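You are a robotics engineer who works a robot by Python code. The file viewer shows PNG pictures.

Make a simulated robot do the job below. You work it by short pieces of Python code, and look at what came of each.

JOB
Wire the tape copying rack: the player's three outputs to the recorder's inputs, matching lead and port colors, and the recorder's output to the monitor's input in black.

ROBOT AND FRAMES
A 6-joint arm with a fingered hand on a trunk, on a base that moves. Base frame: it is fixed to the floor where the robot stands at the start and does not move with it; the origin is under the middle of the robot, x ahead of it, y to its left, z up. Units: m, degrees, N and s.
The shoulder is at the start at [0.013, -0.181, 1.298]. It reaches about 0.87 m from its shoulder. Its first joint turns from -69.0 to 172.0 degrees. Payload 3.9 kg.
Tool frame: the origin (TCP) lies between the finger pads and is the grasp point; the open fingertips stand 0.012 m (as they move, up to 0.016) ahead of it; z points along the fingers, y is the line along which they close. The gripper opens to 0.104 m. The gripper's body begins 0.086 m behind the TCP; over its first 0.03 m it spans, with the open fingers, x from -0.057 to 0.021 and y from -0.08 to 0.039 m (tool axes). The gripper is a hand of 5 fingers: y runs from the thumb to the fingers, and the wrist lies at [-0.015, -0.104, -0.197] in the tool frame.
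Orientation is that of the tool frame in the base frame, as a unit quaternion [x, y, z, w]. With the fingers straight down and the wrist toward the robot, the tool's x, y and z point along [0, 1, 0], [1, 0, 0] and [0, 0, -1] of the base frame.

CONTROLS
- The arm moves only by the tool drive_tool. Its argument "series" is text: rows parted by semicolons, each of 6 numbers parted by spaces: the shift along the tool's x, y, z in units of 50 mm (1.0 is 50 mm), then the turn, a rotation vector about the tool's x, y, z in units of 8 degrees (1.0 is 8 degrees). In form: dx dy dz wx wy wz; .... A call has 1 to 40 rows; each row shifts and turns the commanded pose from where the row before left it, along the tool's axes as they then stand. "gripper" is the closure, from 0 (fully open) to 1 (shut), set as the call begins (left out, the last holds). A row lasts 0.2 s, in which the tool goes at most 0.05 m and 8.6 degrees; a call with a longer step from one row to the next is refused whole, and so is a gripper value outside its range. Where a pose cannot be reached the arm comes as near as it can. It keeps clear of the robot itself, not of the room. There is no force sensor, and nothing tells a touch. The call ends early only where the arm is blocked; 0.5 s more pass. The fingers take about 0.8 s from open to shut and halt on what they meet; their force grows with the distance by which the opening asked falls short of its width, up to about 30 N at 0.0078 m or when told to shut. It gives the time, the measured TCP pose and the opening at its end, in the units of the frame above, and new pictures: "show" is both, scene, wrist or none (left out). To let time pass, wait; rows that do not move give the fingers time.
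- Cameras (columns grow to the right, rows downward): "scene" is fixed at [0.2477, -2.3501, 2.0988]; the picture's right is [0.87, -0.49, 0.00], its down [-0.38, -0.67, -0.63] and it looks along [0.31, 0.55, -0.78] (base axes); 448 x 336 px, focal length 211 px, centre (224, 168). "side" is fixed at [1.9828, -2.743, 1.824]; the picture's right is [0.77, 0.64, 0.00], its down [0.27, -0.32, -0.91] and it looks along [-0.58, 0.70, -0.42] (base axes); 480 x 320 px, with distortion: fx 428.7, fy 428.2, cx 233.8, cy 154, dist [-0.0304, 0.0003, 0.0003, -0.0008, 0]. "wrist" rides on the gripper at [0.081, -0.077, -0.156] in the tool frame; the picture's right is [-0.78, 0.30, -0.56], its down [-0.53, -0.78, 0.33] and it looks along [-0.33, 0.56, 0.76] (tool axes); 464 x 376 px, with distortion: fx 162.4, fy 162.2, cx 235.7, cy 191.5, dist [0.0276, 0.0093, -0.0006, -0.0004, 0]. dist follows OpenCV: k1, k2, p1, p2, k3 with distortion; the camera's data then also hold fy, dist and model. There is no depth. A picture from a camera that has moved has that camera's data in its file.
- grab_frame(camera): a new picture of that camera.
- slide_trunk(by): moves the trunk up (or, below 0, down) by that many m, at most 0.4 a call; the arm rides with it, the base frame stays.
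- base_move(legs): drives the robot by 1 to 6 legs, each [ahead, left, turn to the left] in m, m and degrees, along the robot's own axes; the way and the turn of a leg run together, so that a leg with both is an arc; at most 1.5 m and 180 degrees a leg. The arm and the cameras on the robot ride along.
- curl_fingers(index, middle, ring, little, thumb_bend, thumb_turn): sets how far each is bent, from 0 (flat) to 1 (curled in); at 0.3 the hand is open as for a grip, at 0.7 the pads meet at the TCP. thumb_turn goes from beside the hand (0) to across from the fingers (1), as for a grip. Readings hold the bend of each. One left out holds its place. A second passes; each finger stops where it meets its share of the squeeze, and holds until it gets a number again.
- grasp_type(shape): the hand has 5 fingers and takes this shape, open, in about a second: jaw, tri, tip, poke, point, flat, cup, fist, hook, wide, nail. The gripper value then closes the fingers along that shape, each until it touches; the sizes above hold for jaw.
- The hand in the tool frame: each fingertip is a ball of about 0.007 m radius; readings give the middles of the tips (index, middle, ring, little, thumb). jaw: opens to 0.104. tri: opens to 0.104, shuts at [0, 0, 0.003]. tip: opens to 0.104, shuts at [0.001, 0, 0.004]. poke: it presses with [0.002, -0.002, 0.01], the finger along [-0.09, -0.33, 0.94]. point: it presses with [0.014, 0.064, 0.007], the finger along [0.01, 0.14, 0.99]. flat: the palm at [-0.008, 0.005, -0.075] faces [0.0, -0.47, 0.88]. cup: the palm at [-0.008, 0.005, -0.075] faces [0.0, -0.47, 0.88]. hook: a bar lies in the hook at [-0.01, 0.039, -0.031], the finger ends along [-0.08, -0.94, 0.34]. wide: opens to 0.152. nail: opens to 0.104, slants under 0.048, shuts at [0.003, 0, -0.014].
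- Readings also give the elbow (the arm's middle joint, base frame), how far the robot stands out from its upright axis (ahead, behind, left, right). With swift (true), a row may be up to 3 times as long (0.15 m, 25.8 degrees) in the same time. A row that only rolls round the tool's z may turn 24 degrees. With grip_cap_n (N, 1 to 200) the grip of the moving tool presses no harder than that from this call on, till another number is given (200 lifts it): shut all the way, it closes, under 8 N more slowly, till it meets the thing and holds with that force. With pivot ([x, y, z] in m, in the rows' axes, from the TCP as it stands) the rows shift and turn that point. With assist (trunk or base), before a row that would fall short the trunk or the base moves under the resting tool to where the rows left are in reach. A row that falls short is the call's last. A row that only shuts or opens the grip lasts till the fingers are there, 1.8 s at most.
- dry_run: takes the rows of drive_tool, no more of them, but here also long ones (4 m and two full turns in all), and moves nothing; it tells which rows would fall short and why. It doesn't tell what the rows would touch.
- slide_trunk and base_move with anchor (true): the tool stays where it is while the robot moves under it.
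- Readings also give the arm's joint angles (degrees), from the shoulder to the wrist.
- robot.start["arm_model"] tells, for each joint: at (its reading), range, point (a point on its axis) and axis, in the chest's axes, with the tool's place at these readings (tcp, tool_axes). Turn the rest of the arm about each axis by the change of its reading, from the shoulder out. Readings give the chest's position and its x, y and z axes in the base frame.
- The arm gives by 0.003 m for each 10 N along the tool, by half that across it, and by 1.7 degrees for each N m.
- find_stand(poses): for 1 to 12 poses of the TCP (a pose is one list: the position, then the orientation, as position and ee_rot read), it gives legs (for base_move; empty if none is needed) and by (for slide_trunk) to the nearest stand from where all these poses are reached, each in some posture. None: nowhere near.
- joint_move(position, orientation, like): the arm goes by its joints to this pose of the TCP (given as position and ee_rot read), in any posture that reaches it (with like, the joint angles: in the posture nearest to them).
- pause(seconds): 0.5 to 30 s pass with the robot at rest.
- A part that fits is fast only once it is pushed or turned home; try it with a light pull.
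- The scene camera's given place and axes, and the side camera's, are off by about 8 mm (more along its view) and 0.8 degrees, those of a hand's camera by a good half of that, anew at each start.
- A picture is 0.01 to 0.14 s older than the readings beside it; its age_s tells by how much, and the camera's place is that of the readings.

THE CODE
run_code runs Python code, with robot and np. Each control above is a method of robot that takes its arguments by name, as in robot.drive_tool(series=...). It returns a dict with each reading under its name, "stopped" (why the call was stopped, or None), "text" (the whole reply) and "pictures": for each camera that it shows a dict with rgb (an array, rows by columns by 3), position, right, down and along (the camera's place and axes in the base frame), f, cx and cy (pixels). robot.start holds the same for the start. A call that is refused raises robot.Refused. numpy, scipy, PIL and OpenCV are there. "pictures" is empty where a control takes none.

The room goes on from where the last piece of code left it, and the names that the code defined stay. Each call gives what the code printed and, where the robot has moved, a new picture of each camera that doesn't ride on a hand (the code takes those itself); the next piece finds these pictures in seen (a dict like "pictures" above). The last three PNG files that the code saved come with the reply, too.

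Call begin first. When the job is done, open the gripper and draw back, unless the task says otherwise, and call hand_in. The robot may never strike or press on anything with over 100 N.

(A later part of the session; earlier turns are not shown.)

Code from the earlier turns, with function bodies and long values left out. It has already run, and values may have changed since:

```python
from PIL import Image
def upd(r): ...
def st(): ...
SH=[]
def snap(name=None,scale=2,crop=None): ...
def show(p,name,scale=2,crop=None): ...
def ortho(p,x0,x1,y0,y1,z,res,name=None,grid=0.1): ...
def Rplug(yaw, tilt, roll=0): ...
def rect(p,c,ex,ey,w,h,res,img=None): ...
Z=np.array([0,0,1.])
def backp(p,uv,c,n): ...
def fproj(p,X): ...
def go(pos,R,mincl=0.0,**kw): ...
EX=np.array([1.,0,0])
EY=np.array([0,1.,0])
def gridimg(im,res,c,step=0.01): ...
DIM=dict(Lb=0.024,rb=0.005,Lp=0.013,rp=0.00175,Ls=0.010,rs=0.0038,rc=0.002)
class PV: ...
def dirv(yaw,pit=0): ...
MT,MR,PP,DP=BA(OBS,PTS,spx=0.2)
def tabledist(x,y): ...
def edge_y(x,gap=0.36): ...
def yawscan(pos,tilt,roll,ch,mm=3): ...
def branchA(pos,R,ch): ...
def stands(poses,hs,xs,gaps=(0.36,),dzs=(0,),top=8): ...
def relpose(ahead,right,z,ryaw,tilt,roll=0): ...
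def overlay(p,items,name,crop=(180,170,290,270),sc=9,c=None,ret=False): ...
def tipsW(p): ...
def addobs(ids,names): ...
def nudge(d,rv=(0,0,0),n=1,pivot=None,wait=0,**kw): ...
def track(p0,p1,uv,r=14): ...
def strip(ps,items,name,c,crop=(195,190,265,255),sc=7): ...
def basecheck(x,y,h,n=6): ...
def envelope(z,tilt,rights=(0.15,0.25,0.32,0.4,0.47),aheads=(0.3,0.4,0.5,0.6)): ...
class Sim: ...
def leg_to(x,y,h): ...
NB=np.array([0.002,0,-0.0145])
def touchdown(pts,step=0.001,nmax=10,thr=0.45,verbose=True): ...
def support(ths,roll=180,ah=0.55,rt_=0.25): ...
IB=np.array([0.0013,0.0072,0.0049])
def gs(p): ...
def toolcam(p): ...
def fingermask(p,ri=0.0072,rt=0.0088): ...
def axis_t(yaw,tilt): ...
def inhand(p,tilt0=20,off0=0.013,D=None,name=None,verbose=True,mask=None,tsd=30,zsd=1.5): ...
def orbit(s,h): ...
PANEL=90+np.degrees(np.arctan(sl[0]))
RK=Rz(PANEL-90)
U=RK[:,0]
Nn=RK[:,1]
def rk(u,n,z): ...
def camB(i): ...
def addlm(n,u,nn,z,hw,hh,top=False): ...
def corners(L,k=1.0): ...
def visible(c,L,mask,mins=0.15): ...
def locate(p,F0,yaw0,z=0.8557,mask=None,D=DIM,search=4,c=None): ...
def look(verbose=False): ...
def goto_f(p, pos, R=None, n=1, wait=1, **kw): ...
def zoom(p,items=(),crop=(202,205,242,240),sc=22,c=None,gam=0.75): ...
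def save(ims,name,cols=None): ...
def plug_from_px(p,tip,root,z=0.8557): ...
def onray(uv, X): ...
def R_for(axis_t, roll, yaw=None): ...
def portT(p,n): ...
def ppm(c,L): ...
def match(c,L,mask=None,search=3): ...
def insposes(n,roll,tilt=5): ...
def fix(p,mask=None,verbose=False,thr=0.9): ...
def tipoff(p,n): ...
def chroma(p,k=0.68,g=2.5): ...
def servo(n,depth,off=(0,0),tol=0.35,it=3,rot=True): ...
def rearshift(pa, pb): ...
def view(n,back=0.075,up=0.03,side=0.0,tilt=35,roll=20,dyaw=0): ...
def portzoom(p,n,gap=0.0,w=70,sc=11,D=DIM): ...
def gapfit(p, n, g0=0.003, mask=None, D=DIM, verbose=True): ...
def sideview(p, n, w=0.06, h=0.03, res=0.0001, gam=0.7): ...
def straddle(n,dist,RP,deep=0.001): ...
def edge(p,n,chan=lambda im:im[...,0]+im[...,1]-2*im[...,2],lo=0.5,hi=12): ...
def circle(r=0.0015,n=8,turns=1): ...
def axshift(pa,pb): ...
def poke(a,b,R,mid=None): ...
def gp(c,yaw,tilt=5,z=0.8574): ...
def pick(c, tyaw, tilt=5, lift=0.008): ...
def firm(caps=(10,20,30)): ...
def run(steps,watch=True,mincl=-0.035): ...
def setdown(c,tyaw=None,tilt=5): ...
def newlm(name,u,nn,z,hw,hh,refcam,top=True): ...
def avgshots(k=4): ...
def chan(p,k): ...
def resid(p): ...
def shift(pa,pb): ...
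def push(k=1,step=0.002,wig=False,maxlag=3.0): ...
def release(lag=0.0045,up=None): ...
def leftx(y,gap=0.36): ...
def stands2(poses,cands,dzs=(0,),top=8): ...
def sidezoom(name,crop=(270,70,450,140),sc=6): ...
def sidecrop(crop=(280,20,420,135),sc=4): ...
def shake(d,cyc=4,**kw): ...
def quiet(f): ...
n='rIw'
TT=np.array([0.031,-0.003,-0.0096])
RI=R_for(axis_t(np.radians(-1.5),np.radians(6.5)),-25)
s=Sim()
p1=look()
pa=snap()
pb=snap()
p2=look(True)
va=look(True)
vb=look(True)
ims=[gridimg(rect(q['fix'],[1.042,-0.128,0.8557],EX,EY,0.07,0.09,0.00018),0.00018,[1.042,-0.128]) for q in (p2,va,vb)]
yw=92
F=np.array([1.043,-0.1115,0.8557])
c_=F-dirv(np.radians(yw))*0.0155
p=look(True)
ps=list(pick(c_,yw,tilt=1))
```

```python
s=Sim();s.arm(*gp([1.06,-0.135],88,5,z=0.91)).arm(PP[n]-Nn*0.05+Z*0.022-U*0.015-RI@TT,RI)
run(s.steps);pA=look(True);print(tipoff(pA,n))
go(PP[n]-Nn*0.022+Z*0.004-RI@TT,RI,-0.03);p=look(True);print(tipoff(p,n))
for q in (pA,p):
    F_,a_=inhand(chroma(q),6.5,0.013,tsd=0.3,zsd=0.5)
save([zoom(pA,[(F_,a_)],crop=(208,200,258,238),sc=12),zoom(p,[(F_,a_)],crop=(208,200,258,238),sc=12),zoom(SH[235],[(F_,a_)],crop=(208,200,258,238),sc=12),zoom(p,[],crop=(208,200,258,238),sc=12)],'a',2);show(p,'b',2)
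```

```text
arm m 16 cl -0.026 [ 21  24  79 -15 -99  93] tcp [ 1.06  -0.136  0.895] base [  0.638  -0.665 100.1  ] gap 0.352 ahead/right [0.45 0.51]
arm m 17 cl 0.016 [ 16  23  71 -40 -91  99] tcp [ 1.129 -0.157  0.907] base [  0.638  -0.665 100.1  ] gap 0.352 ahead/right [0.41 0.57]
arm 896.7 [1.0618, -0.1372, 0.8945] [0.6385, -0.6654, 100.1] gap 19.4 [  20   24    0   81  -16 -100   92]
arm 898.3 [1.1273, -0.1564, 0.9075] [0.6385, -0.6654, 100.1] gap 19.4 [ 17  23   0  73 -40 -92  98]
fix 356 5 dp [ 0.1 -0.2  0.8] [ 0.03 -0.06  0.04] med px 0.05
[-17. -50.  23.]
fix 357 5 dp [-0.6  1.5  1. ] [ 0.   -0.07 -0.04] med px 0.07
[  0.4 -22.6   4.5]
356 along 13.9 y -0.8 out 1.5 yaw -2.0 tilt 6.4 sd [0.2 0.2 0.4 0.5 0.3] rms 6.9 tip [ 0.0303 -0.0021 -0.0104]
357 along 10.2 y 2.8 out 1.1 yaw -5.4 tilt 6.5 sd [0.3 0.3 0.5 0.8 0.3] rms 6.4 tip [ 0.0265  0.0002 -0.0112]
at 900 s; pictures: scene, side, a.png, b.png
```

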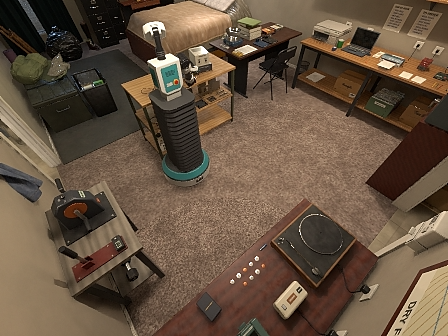

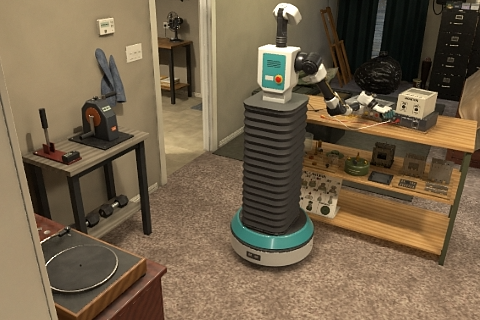

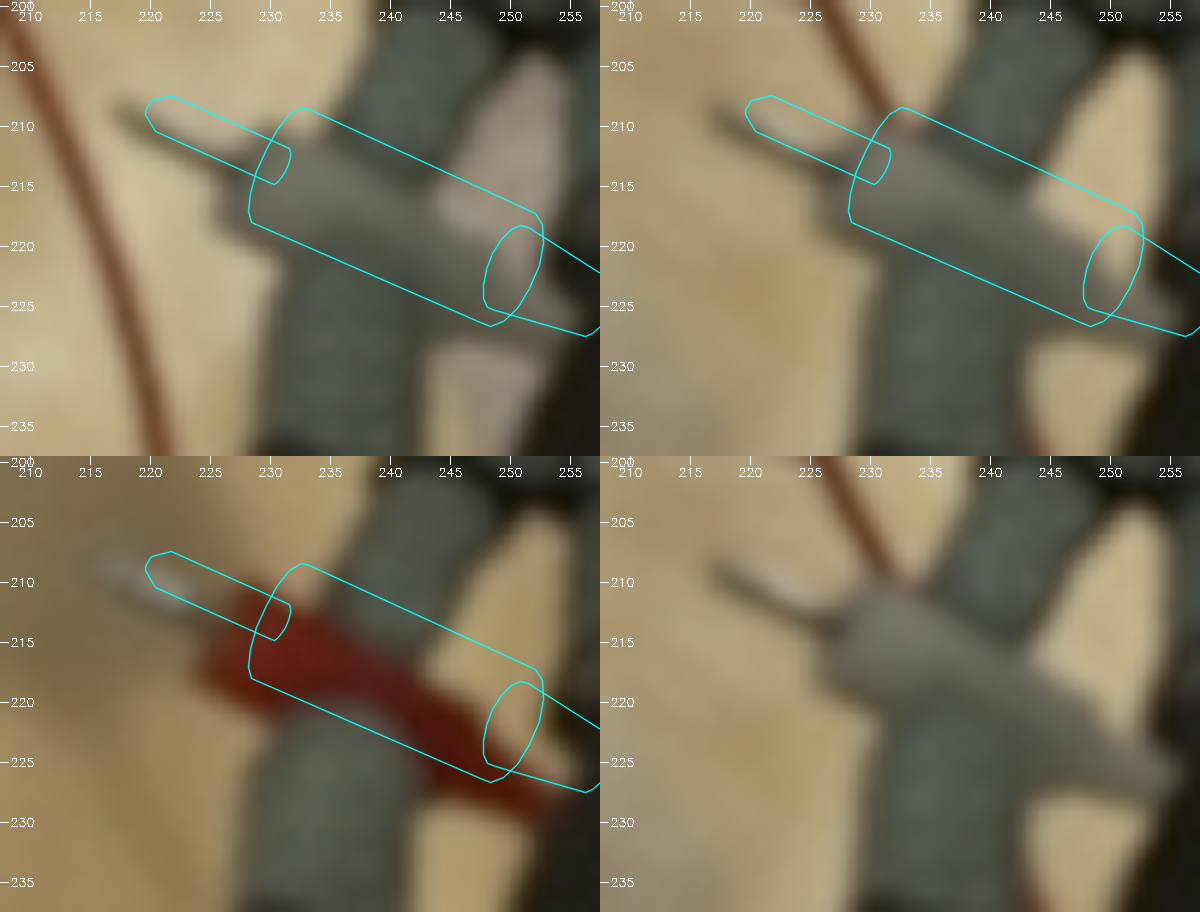

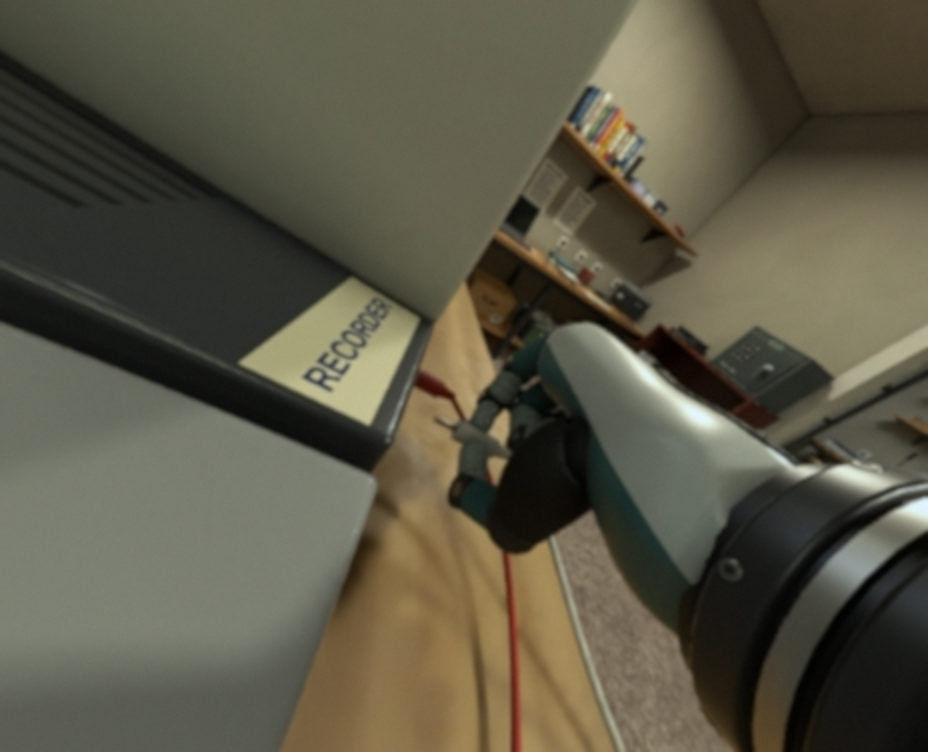

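```python
def tool_at(uv,z,p=None):
    c=toolcam(p or SH[-1]);return backp(c,np.array([uv],float),np.array([0,0,z]),np.array([0,0,1.]))[0]
print('red',tool_at((214.7,208.3),-0.0096),fproj(toolcam(p),np.array([0.031,-0.0026,-0.0096])))
TT=tool_at((216.6,208.4),-0.0109);rear=tool_at((255,227),-0.0109-0.0485*np.sin(np.radians(7.2)));print(TT,rear,np.linalg.norm(TT-rear))
a_=(TT-rear)/np.linalg.norm(TT-rear);print(np.degrees(np.arcsin(a_[1])),np.degrees(np.arcsin(a_[2])))
RI=R_for(a_,-25)
p=servo(n,-0.012)
save([zoom(p,[(TT-a_*DIM['Lp'],a_)],crop=(208,200,258,238),sc=12),zoom(pA,[(TT-a_*DIM['Lp'],a_)],crop=(208,200,258,238),sc=12)],'a');show(p,'b',4,(150,140,310,290))
```

```text
red [ 0.0314 -0.0021 -0.0096] [[214.8534 208.9316]]
[ 0.0299 -0.0017 -0.0109] [-0.0192  0.001  -0.017 ] 0.04954102910602563
-3.09853596980411 7.047926848428672
  servo 358 5 [  0.3 -12.2  -0. ]
at 902 s; pictures: scene, side, a.png, b.png
```

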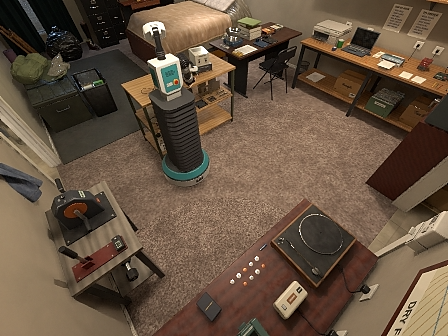

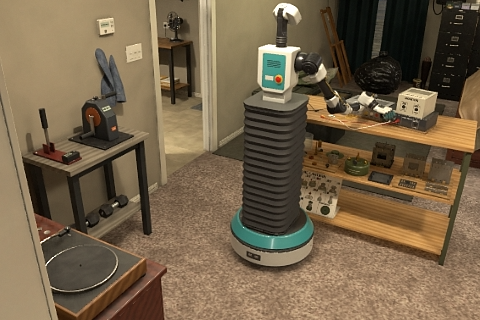

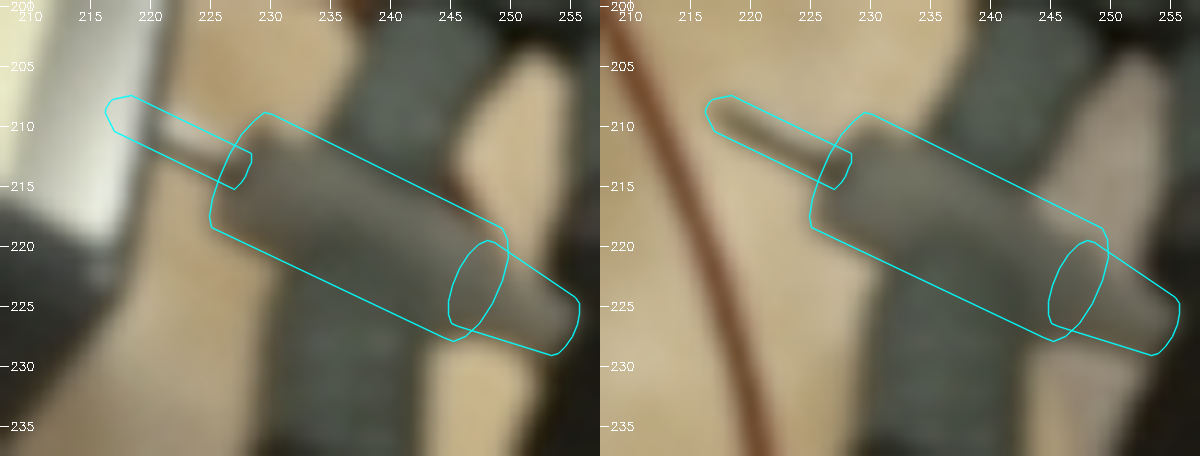

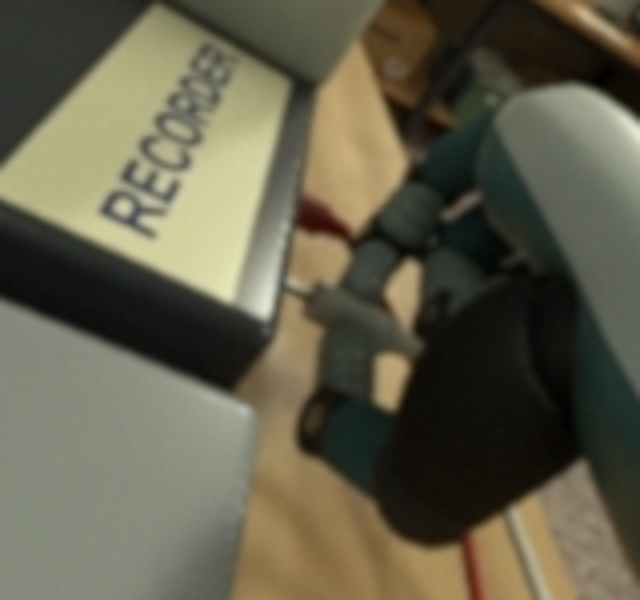

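```python
p0=servo(n,-0.003)
INS=dict(p0=p0,cmd=tipoff(p0,n)[1])
p=push(6,maxlag=1.9)
save([zoom(q,crop=(208,195,268,245),sc=10) for q in (p0,p)],'a')
```

```text
servo 359 5 [ 0.2 -2.4  0.4]
  servo 360 5 [-0.1 -3.   0.4]
  servo 361 5 [ 0.3 -2.7 -0.8]
362 5 cmd -0.7 tip [ 0.2 -0.9 -1.1] lag 0.2 plug shift px [-0.2  0.2] gap 20.3
363 5 cmd 1.3 tip [ 0.3  0.8 -0.9] lag 0.5 plug shift px [-0.2  0.5] gap 20.3
364 5 cmd 3.3 tip [ 0.1  2.9 -0.3] lag 0.4 plug shift px [-0.2  0.6] gap 20.3
365 5 cmd 5.3 tip [ 0.6  3.4 -0.5] lag 1.9 plug shift px [-0.2  0.4] gap 20.3
366 5 cmd 7.3 tip [ 0.6  5.  -0.4] lag 2.3 plug shift px [-0.2  0.9] gap 19.9
at 911 s; pictures: scene, side, a.png
```

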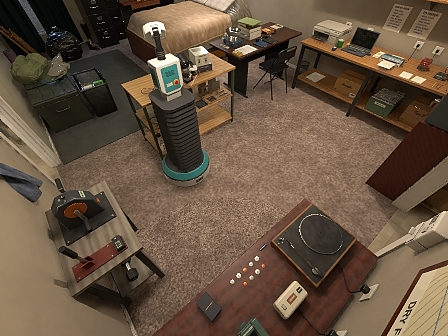

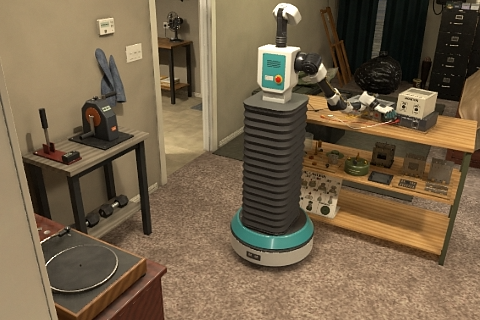

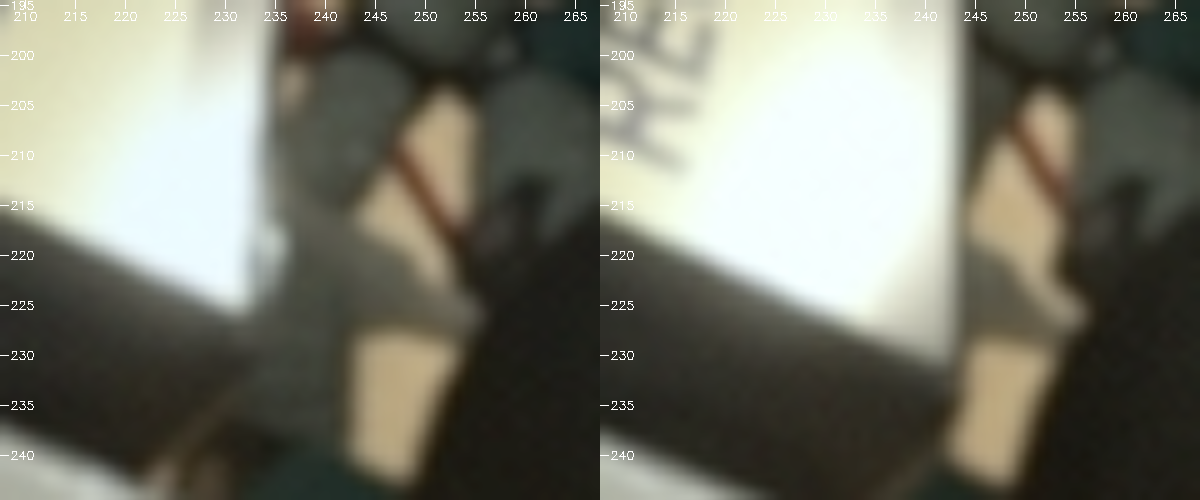

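```python
nudge(Z*0.0007,wait=1)
p=push(5,wig=True,maxlag=5.0)
save([zoom(q,crop=(208,195,268,245),sc=10) for q in (p0,p)],'a')
```

```text
367 4 cmd 9.3 tip [0.2 7.9 0.6] lag 1.4 plug shift px [-18.4  49.7] gap 19.8
368 4 cmd 11.3 tip [-0.3  8.7  1.1] lag 2.6 plug shift px [ 6.3 47.7] gap 20.2
369 3 cmd 13.3 tip [-0.1  9.2  1.2] lag 4.1 plug shift px [43.7 30.1] gap 19.5
370 3 cmd 15.3 tip [ 0.1 10.   1. ] lag 5.3 plug shift px [-65.1   1.1] gap 18.9
at 925 s; pictures: scene, side, a.png
```

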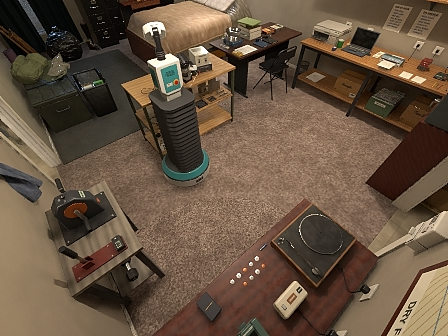

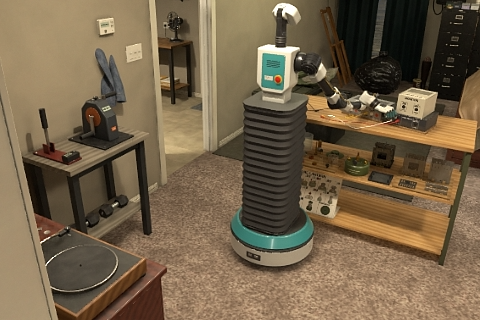

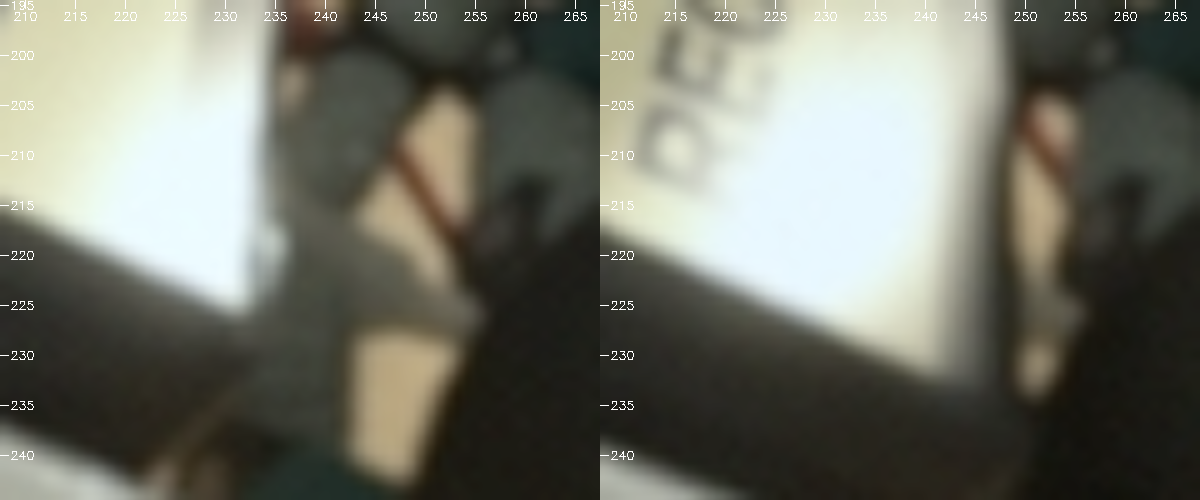

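```python
def shift(pa,pb): return ''
nudge(-Z*0.0005,wait=0)
p=push(1,step=0.0,wig=True,maxlag=7)
p=push(2,step=0.001,wig=True,maxlag=6.2)
show(p,'b',4,(150,140,330,310))
```

```text
371 3 cmd 15.3 tip [-0.2  9.9  0.7] lag 5.4 plug shift px  gap 18.6
372 3 cmd 16.3 tip [ 0.2 10.4  0.6] lag 5.9 plug shift px  gap 18.6
fix: only []
373 0 cmd 17.3 tip [ 0.9 11.8  1.3] lag 5.5 plug shift px  gap 18.3
at 935 s; pictures: scene, side, b.png
```

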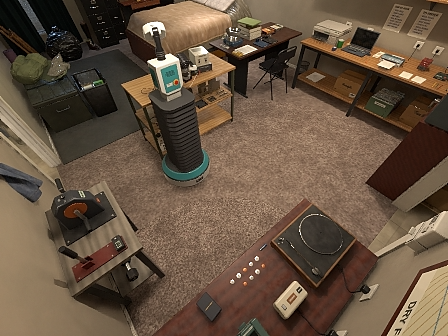

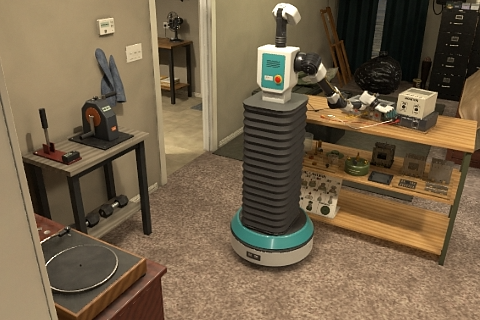

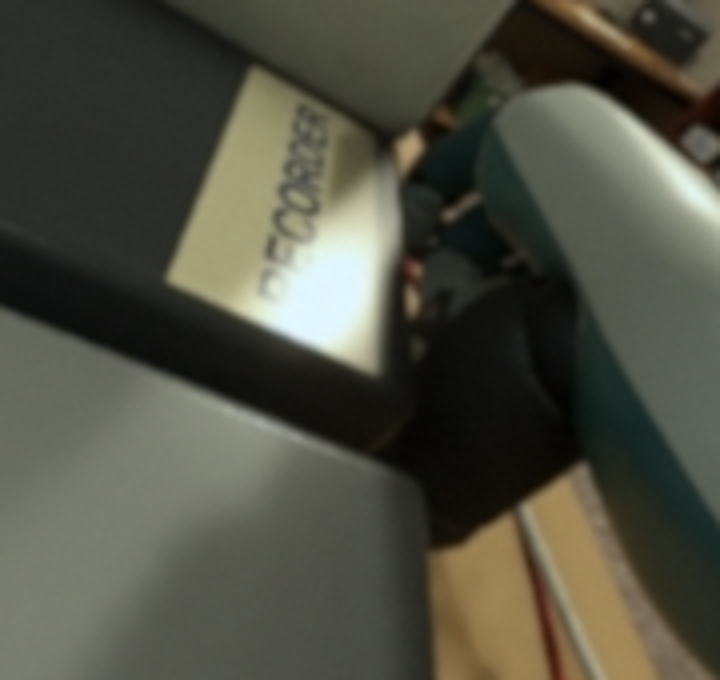

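```python
nudge(-Nn*0.0055,n=3,wait=1);p=look(True);print('eased',tipoff(p,n))
upd(robot.drive_tool(series='0 0 0 0 0 0',gripper=0.8,grip_cap_n=5));p=look(True);print(tipoff(p,n),gs(p))
G=np.array([0.003,-0.001,-0.0148])
RG=Rplug(PANEL,11,-25)
goto_f(p,PP[n]-Nn*0.023-RG@G,RG,n=4);p=look(True)
print('G rel port',np.round((p['ftcp']+p['fR']@G-PP[n])@RK*1e3,1))
show(p,'b',5,(160,150,300,290))
save([sideview(p,n)],'a')
```

```text
fix 374 3 dp [-0.1  0.1 -0. ] [-0.01 -0.03 -0.05] med px 0.11
eased [-0.4 11.   1.2]
fix 375 3 dp [ 0.3 -0.1  0.5] [ 0.01  0.01 -0.04] med px 0.07
[-0.3 11.9 -0.9] ('gap 37.3', [0.0035, 0.0178, -0.0138], [0.0018, -0.0194, -0.0154])
fix 376 5 dp [-1.4 -0.4  0.4] [ 0.01 -0.12 -0.03] med px 0.08
G rel port [  0.6 -22.8   0.3]
at 940 s; pictures: scene, side, b.png, a.png
```

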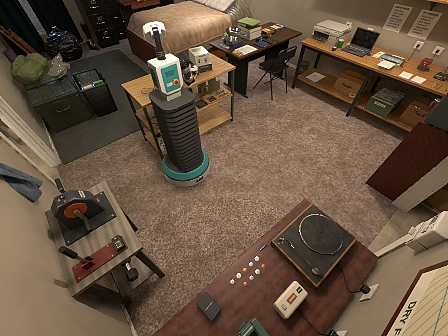

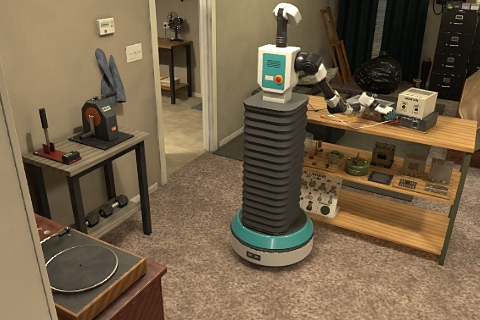

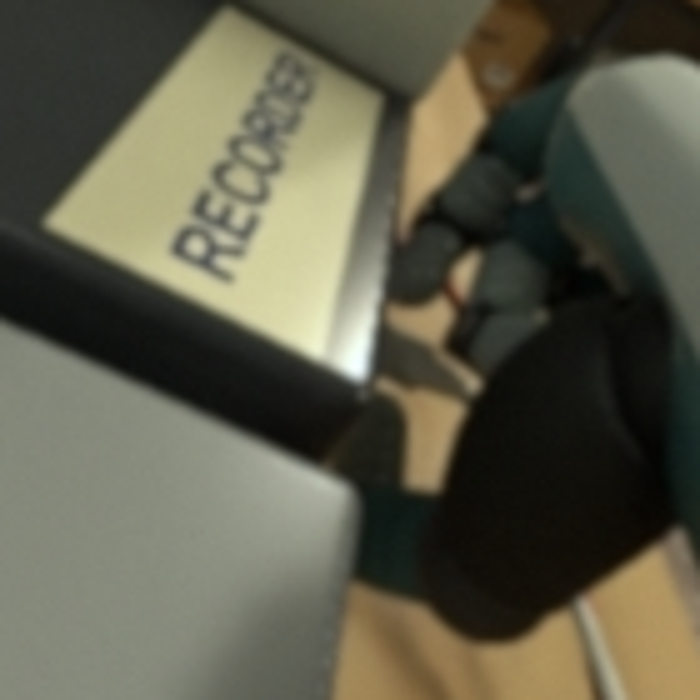

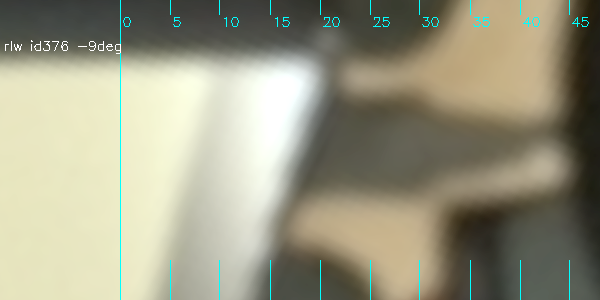

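```python
upd(robot.drive_tool(series='0 0 0 0 0 0',gripper=1,grip_cap_n=5));upd(robot.pause(seconds=0.5));firm((15,30))
p0=look(True)
TT=p0['fR'].T@(PP[n]+Nn*0.0087-p0['ftcp']);print(TT)
INS=dict(p0=p0,cmd=8.7)
p=push(1,step=0.002,wig=False)
p=push(4,wig=True,maxlag=4.6)
save([sideview(q,n) for q in (p0,p)],'a',1);show(p,'b',5,(160,150,300,290))
```

```text
15 ('gap 20.2', [0.0044, 0.008, -0.0132], [0.0026, -0.012, -0.0153])
30 ('gap 19.8', [0.0052, 0.008, -0.0141], [0.0031, -0.0116, -0.0157])
fix 379 5 dp [0.  0.  0.6] [ 0.01 -0.02 -0.01] med px 0.05
[ 0.0342 -0.0021 -0.0091]
380 5 cmd 10.7 tip [ 0.5  9.1 -0.3] lag 1.6 plug shift px  gap 20.0
381 5 cmd 12.7 tip [ 0.4  9.8 -0.2] lag 2.9 plug shift px  gap 20.0
382 5 cmd 14.7 tip [ 0.2 10.5 -0.4] lag 4.2 plug shift px  gap 20.0
383 5 cmd 16.7 tip [ 0.4 13.7 -0.7] lag 3.0 plug shift px  gap 20.2
384 5 cmd 18.7 tip [ 0.3 14.3 -1.1] lag 4.4 plug shift px  gap 19.8
at 959 s; pictures: scene, side, a.png, b.png
```

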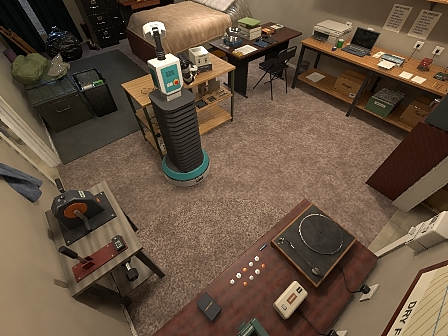

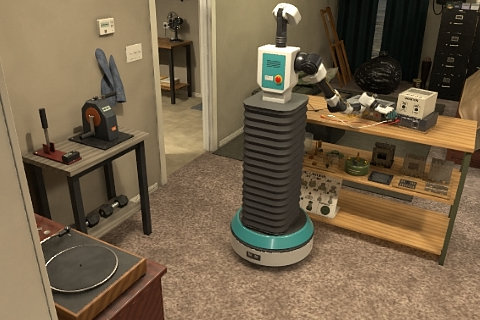

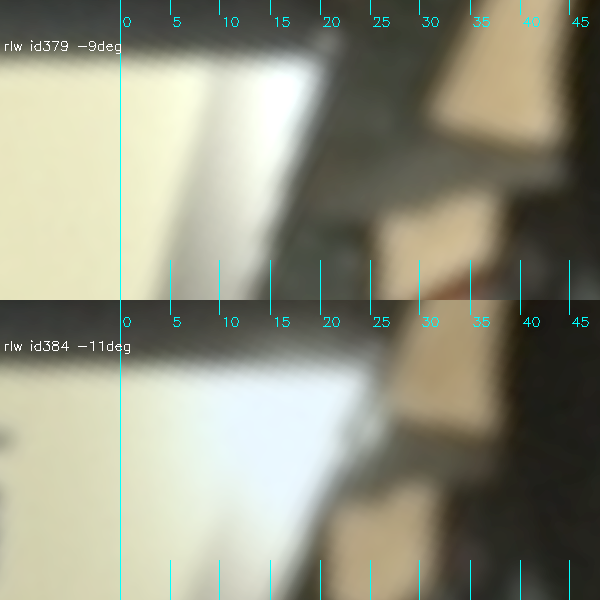

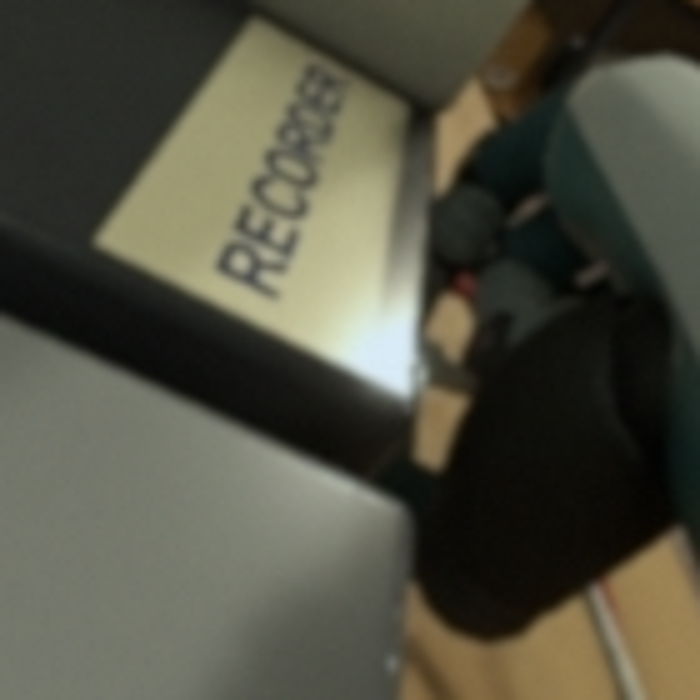

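```python
p=push(1,step=0.0012,wig=False,maxlag=9)
release(0.005)
nudge(-Nn*0.03+Z*0.005,n=2)
va=view(n,0.06,0.04,0,28,0)
vb=view(n,0.08,0.03,0.02,35,35)
save([sideview(v,n) for v in (va,vb) if v is not None]+[sideview(vb,'rIr')],'a',1);show(vb or va,'b',2)
```

```text
385 5 cmd 19.9 tip [ 0.3 14.6 -1.1] lag 5.3 plug shift px  gap 19.8
eased [ 0.3 13.6 -0.8]
fix 388 18 dp [ 0.   0.3 -0.6] [ 0.06  0.01 -0.07] med px 0.15
fix 389 18 dp [1.  0.6 0.2] [ 0.06 -0.02 -0.01] med px 0.12
at 969 s; pictures: scene, side, a.png, b.png
```

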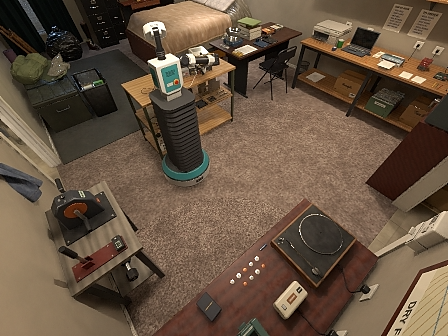

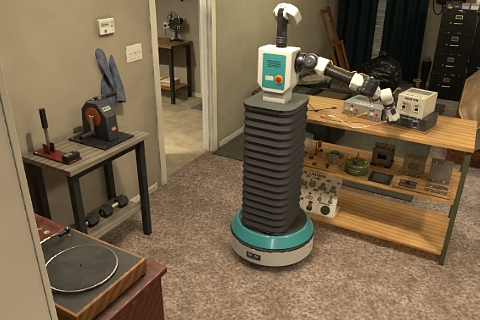

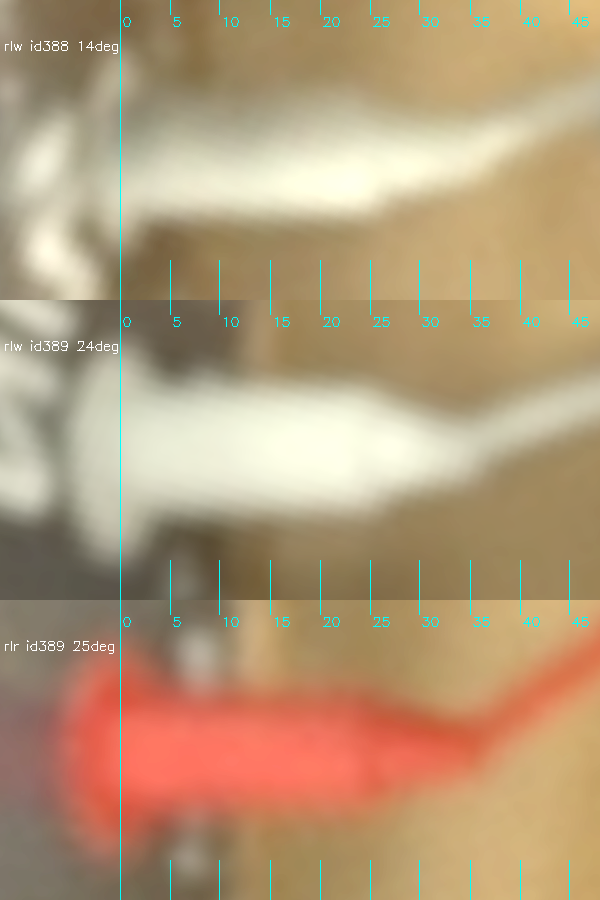

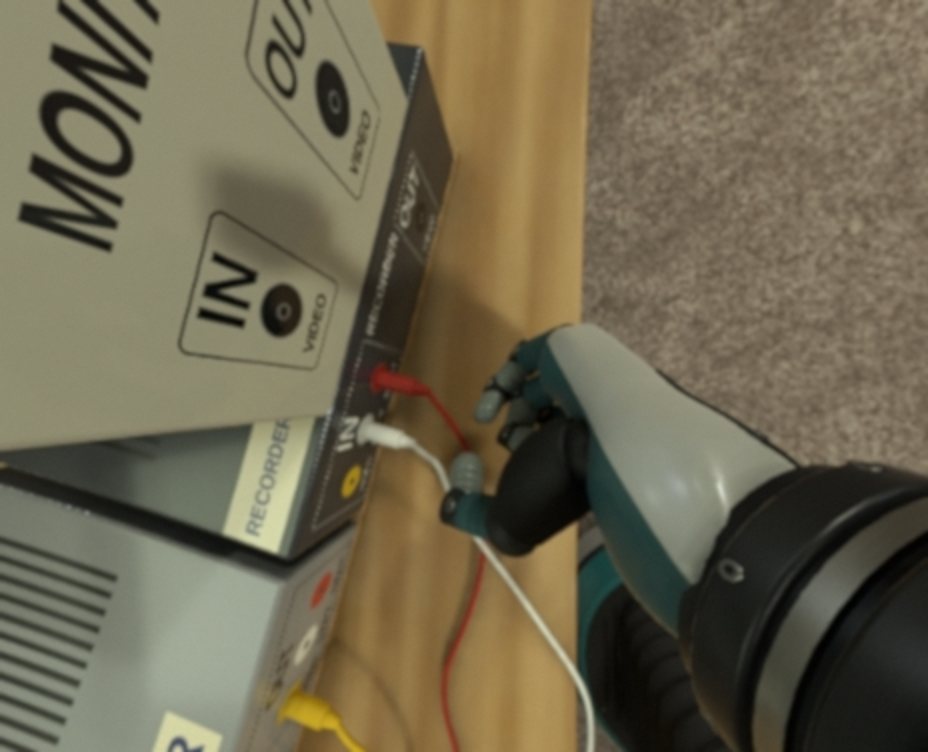

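```python
s=Sim();s.arm(*gp([1.08,-0.2],100,15,z=0.99)).arm(*gp([0.97,-0.2],125,8,z=0.99)).base(0.55,-0.70,100).arm(*gp([0.84,-0.26],130,5,z=0.97))
if s.ok: run(s.steps,watch=False)
p=look(True);show(p,'b',2);ortho(p['fix'],0.5,1.1,-0.36,0.1,0.853,0.0006,'a',0.05);
```

```text
arm FAIL at 0.2857142857142857
fix 390 18 dp [1.  0.6 0.2] [ 0.05 -0.05 -0.01] med px 0.13
at 969 s; pictures: scene, side, b.png, a.png
```

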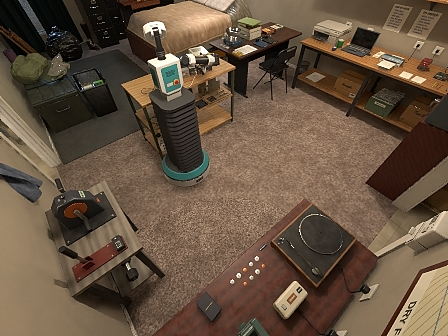

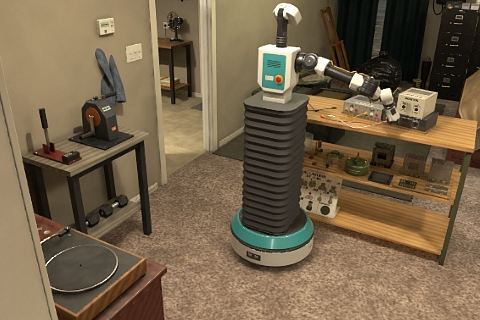

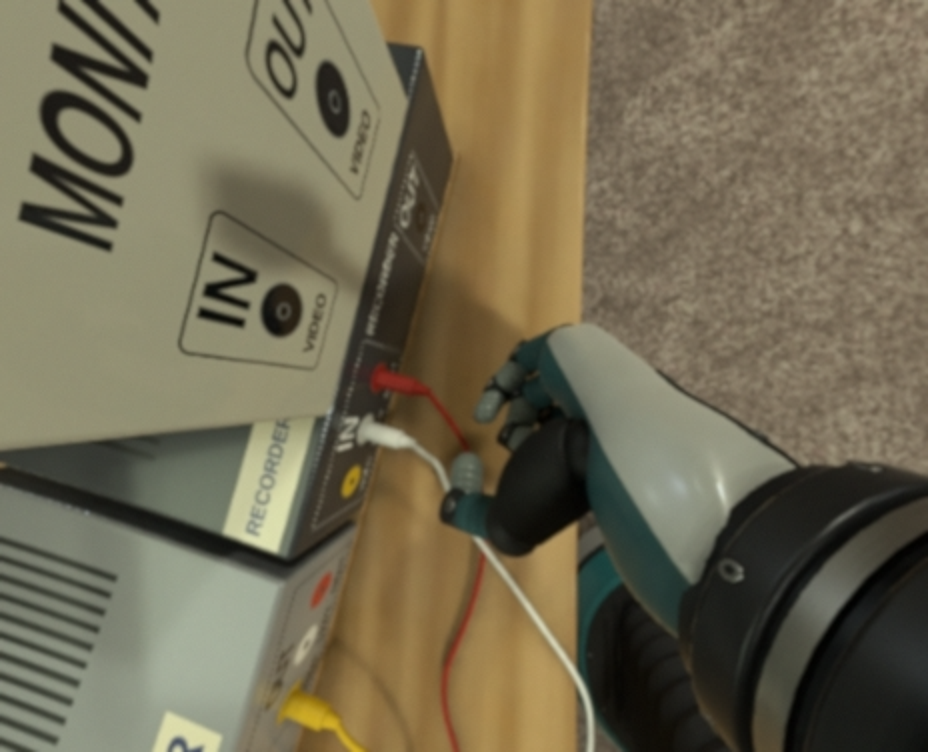

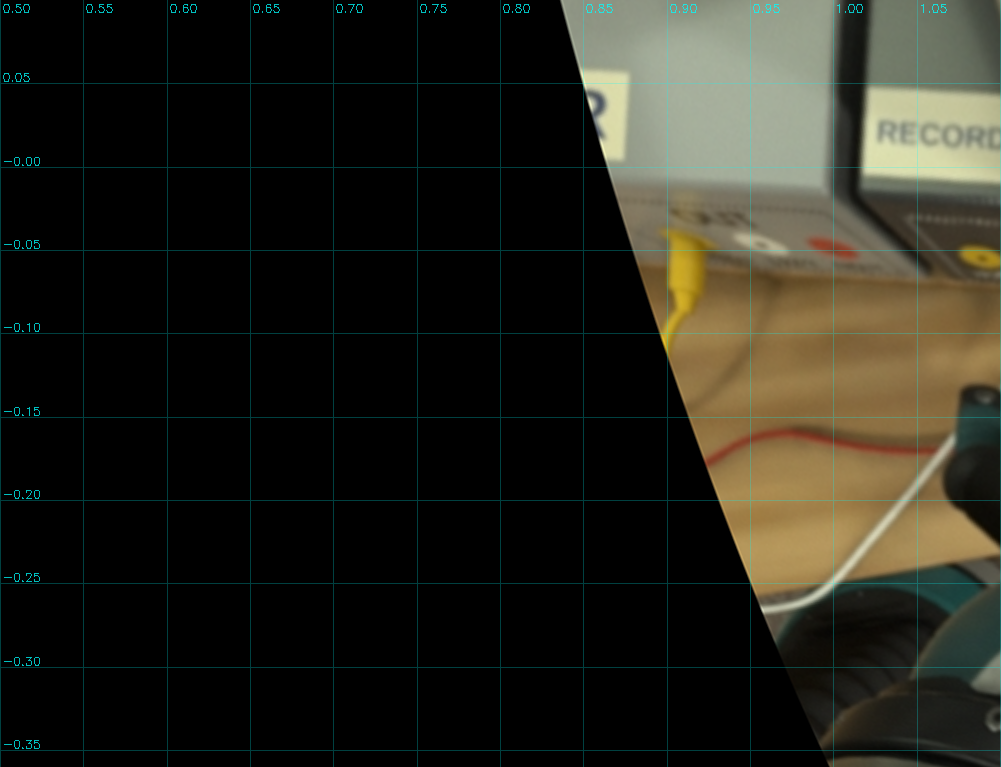

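```python
st()
R_=Rplug(PANEL,22,0);pos=PP[n]-Nn*0.075+Z*0.06-R_@NB
s=Sim();s.arm(pos,R_).arm(*gp([1.05,-0.17],100,15,z=0.99)).arm(*gp([0.97,-0.19],125,8,z=0.99)).base(0.55,-0.70,100).arm(*gp([0.84,-0.25],130,5,z=0.97))
if s.ok: 
    run(s.steps,watch=False)
    p=look(True);show(p,'b',2);ortho(p['fix'],0.5,1.1,-0.36,0.1,0.853,0.0006,'a',0.05);
```

```text
t 969.4 pos [1.1486, -0.1509, 0.9144] q [0.724, 0.558, 0.013, -0.405] w 0.021 J [-25.4, 76.4, 0.0, 95.6, 51.0, -43.8, 143.9] elbow [1.1352, -0.5717, 1.2163]
arm m 26 cl 0.036 [  4  43  95   2 -89 112] tcp [ 1.137 -0.149  0.942] base [  0.638  -0.665 100.1  ] gap 0.352 ahead/right [0.42 0.58]
arm m 13 cl 0.043 [   5   37  109    0 -102   96] tcp [ 1.05  -0.168  0.975] base [  0.638  -0.665 100.1  ] gap 0.352 ahead/right [0.42 0.49]
arm m 13 cl 0.071 [   4   28  120   -3 -102   70] tcp [ 0.97  -0.19   0.975] base [  0.638  -0.665 100.1  ] gap 0.352 ahead/right [0.41 0.41]
base m 13 cl 0.095 [   4   28  120   -3 -102   70] tcp [ 0.882 -0.225  0.975] base [  0.55  -0.7  100.  ] gap 0.372 ahead/right [0.41 0.41]
arm m 13 cl 0.075 [   2   16  122  -14 -101   59] tcp [ 0.84  -0.251  0.955] base [  0.55  -0.7  100.  ] gap 0.372 ahead/right [0.39 0.36]
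arm 971.8 [1.1379, -0.1482, 0.9425] [0.6385, -0.6654, 100.1] gap 36.0 [  4  44   0  96   2 -90 112]
arm 973.3 [1.0507, -0.1672, 0.9741] [0.6385, -0.6654, 100.1] gap 36.0 [   6   36    0  110   -2 -103   95]
arm 974.9 [0.969, -0.1911, 0.9766] [0.6385, -0.6653, 100.1] gap 36.0 [   4   27    0  121   -4 -103   69]
base 976.8 [0.8805, -0.2253, 0.9747] [0.5501, -0.7011, 99.8] gap 36.0 [   4   27    0  121   -4 -103   70]
arm 977.7 [0.8402, -0.2505, 0.9569] [0.5503, -0.701, 99.8] gap 36.0 [   3   15    0  123  -16 -103   57]
fix 396 23 dp [-0.9  0.1  0.4] [-0.04  0.07 -0.08] med px 0.09
at 978 s; pictures: scene, side, b.png, a.png
```

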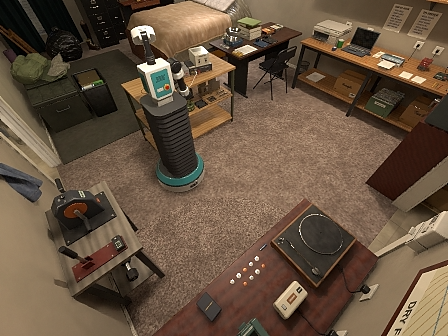

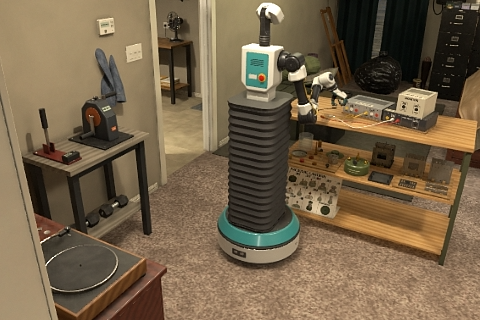

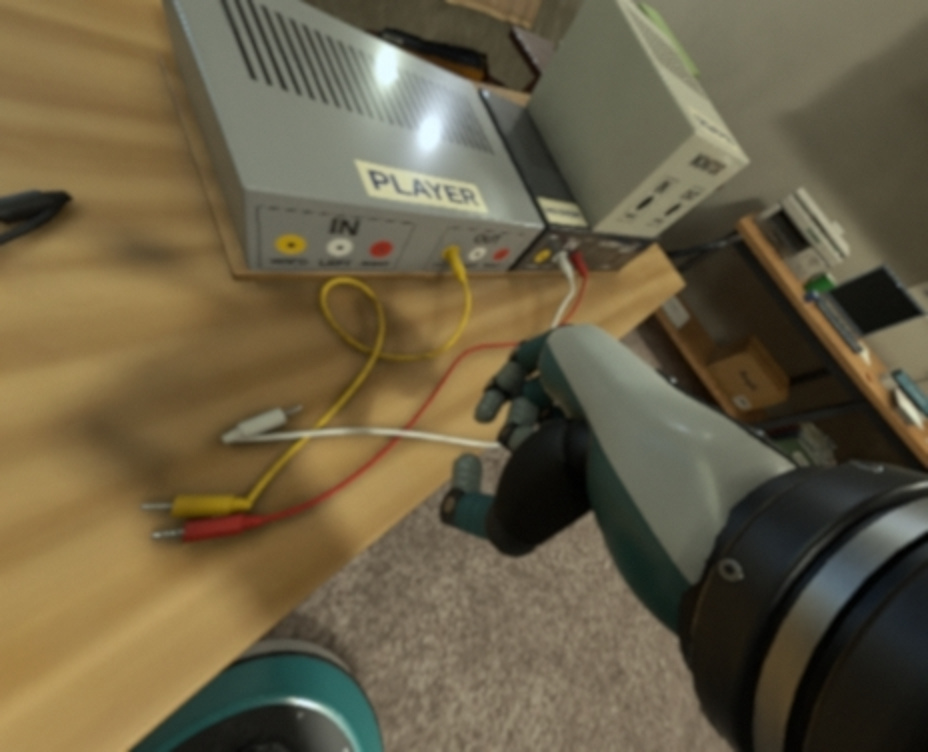

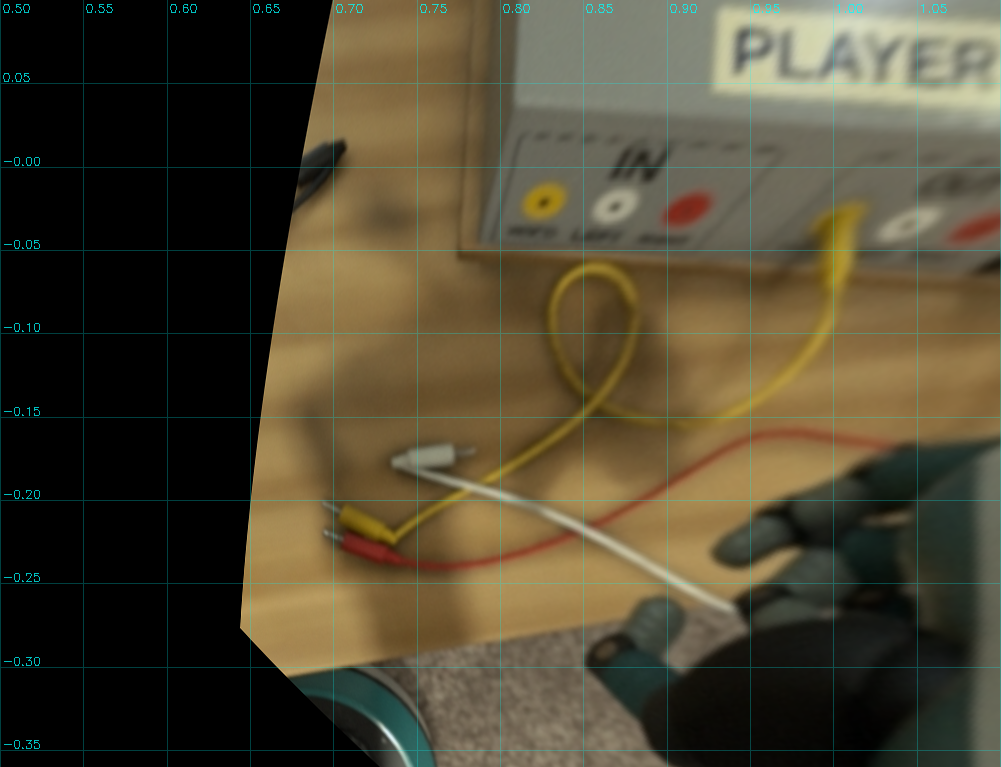

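```python
o=stands([gp([0.736,-0.157],95,7)]+insposes('pOw',30,8),range(85,125,5),np.arange(0.40,0.66,0.03),gaps=(0.355,),top=6)
o=stands(insposes('pOw',30,8),range(85,125,5),np.arange(0.40,0.70,0.03),gaps=(0.355,),top=6)
upd(robot.grasp_type(shape='poke'))
R=Rplug(110,5);go(np.array([0.79,-0.205,0.90])-R@IB,R,-0.04);p=look(True)
Image.fromarray(gridimg(rect(p['fix'],[0.75,-0.175,0.8557],EX,EY,0.16,0.14,0.00018),0.00018,[0.75,-0.175],0.01)).save('a.png')
```

```text
(19, 105, 0.52, -0.688, 0, [[17, 1, 80, -37, -96, 98], [36, 41, 48, 26, -84, 87], [14, 50, 73, 40, -87, 100]], 0.095)
(19, 105, 0.55, -0.683, 0, [[17, -4, 80, -41, -96, 98], [30, 40, 59, 27, -88, 93], [11, 49, 80, 39, -90, 105]], 0.096)
(18, 100, 0.52, -0.688, 0, [[20, -5, 76, -42, -93, 96], [46, 33, 38, 17, -82, 83], [25, 40, 67, 29, -90, 93]], 0.098)
(16, 105, 0.49, -0.693, 0, [[16, 5, 81, -33, -96, 97], [46, 41, 31, 22, -77, 79], [19, 50, 65, 39, -85, 94]], 0.095)
(16, 110, 0.49, -0.693, 0, [[12, 11, 85, -27, -99, 101], [32, 49, 43, 34, -80, 85], [3, 61, 70, 53, -78, 102]], 0.094)
(15, 105, 0.58, -0.678, 0, [[18, -8, 78, -45, -96, 100], [26, 39, 66, 27, -91, 98], [10, 47, 85, 38, -92, 109]], 0.097)
(37, 115, 0.49, -0.693, 0, [[17, 58, 52, 47, -78, 92], [-23, 78, 75, 75, -61, 112]], 0.103)
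(31, 110, 0.52, -0.688, 0, [[24, 49, 56, 37, -84, 94], [-1, 62, 79, 54, -79, 109]], 0.103)
(28, 105, 0.52, -0.688, 0, [[36, 41, 48, 26, -84, 87], [14, 50, 73, 40, -87, 100]], 0.103)
(28, 110, 0.49, -0.693, 0, [[32, 49, 43, 34, -80, 85], [3, 61, 70, 53, -78, 102]], 0.103)
(28, 110, 0.55, -0.683, 0, [[19, 49, 66, 38, -87, 100], [-4, 62, 85, 53, -80, 115]], 0.103)
(26, 110, 0.58, -0.678, 0, [[16, 48, 73, 38, -89, 105], [-5, 60, 91, 51, -82, 120]], 0.103)
fix 397 16 dp [-0.5 -0.3 -1.3] [ 0.06 -0.   -0.1 ] med px 0.09
at 982 s; pictures: scene, side, a.png
```

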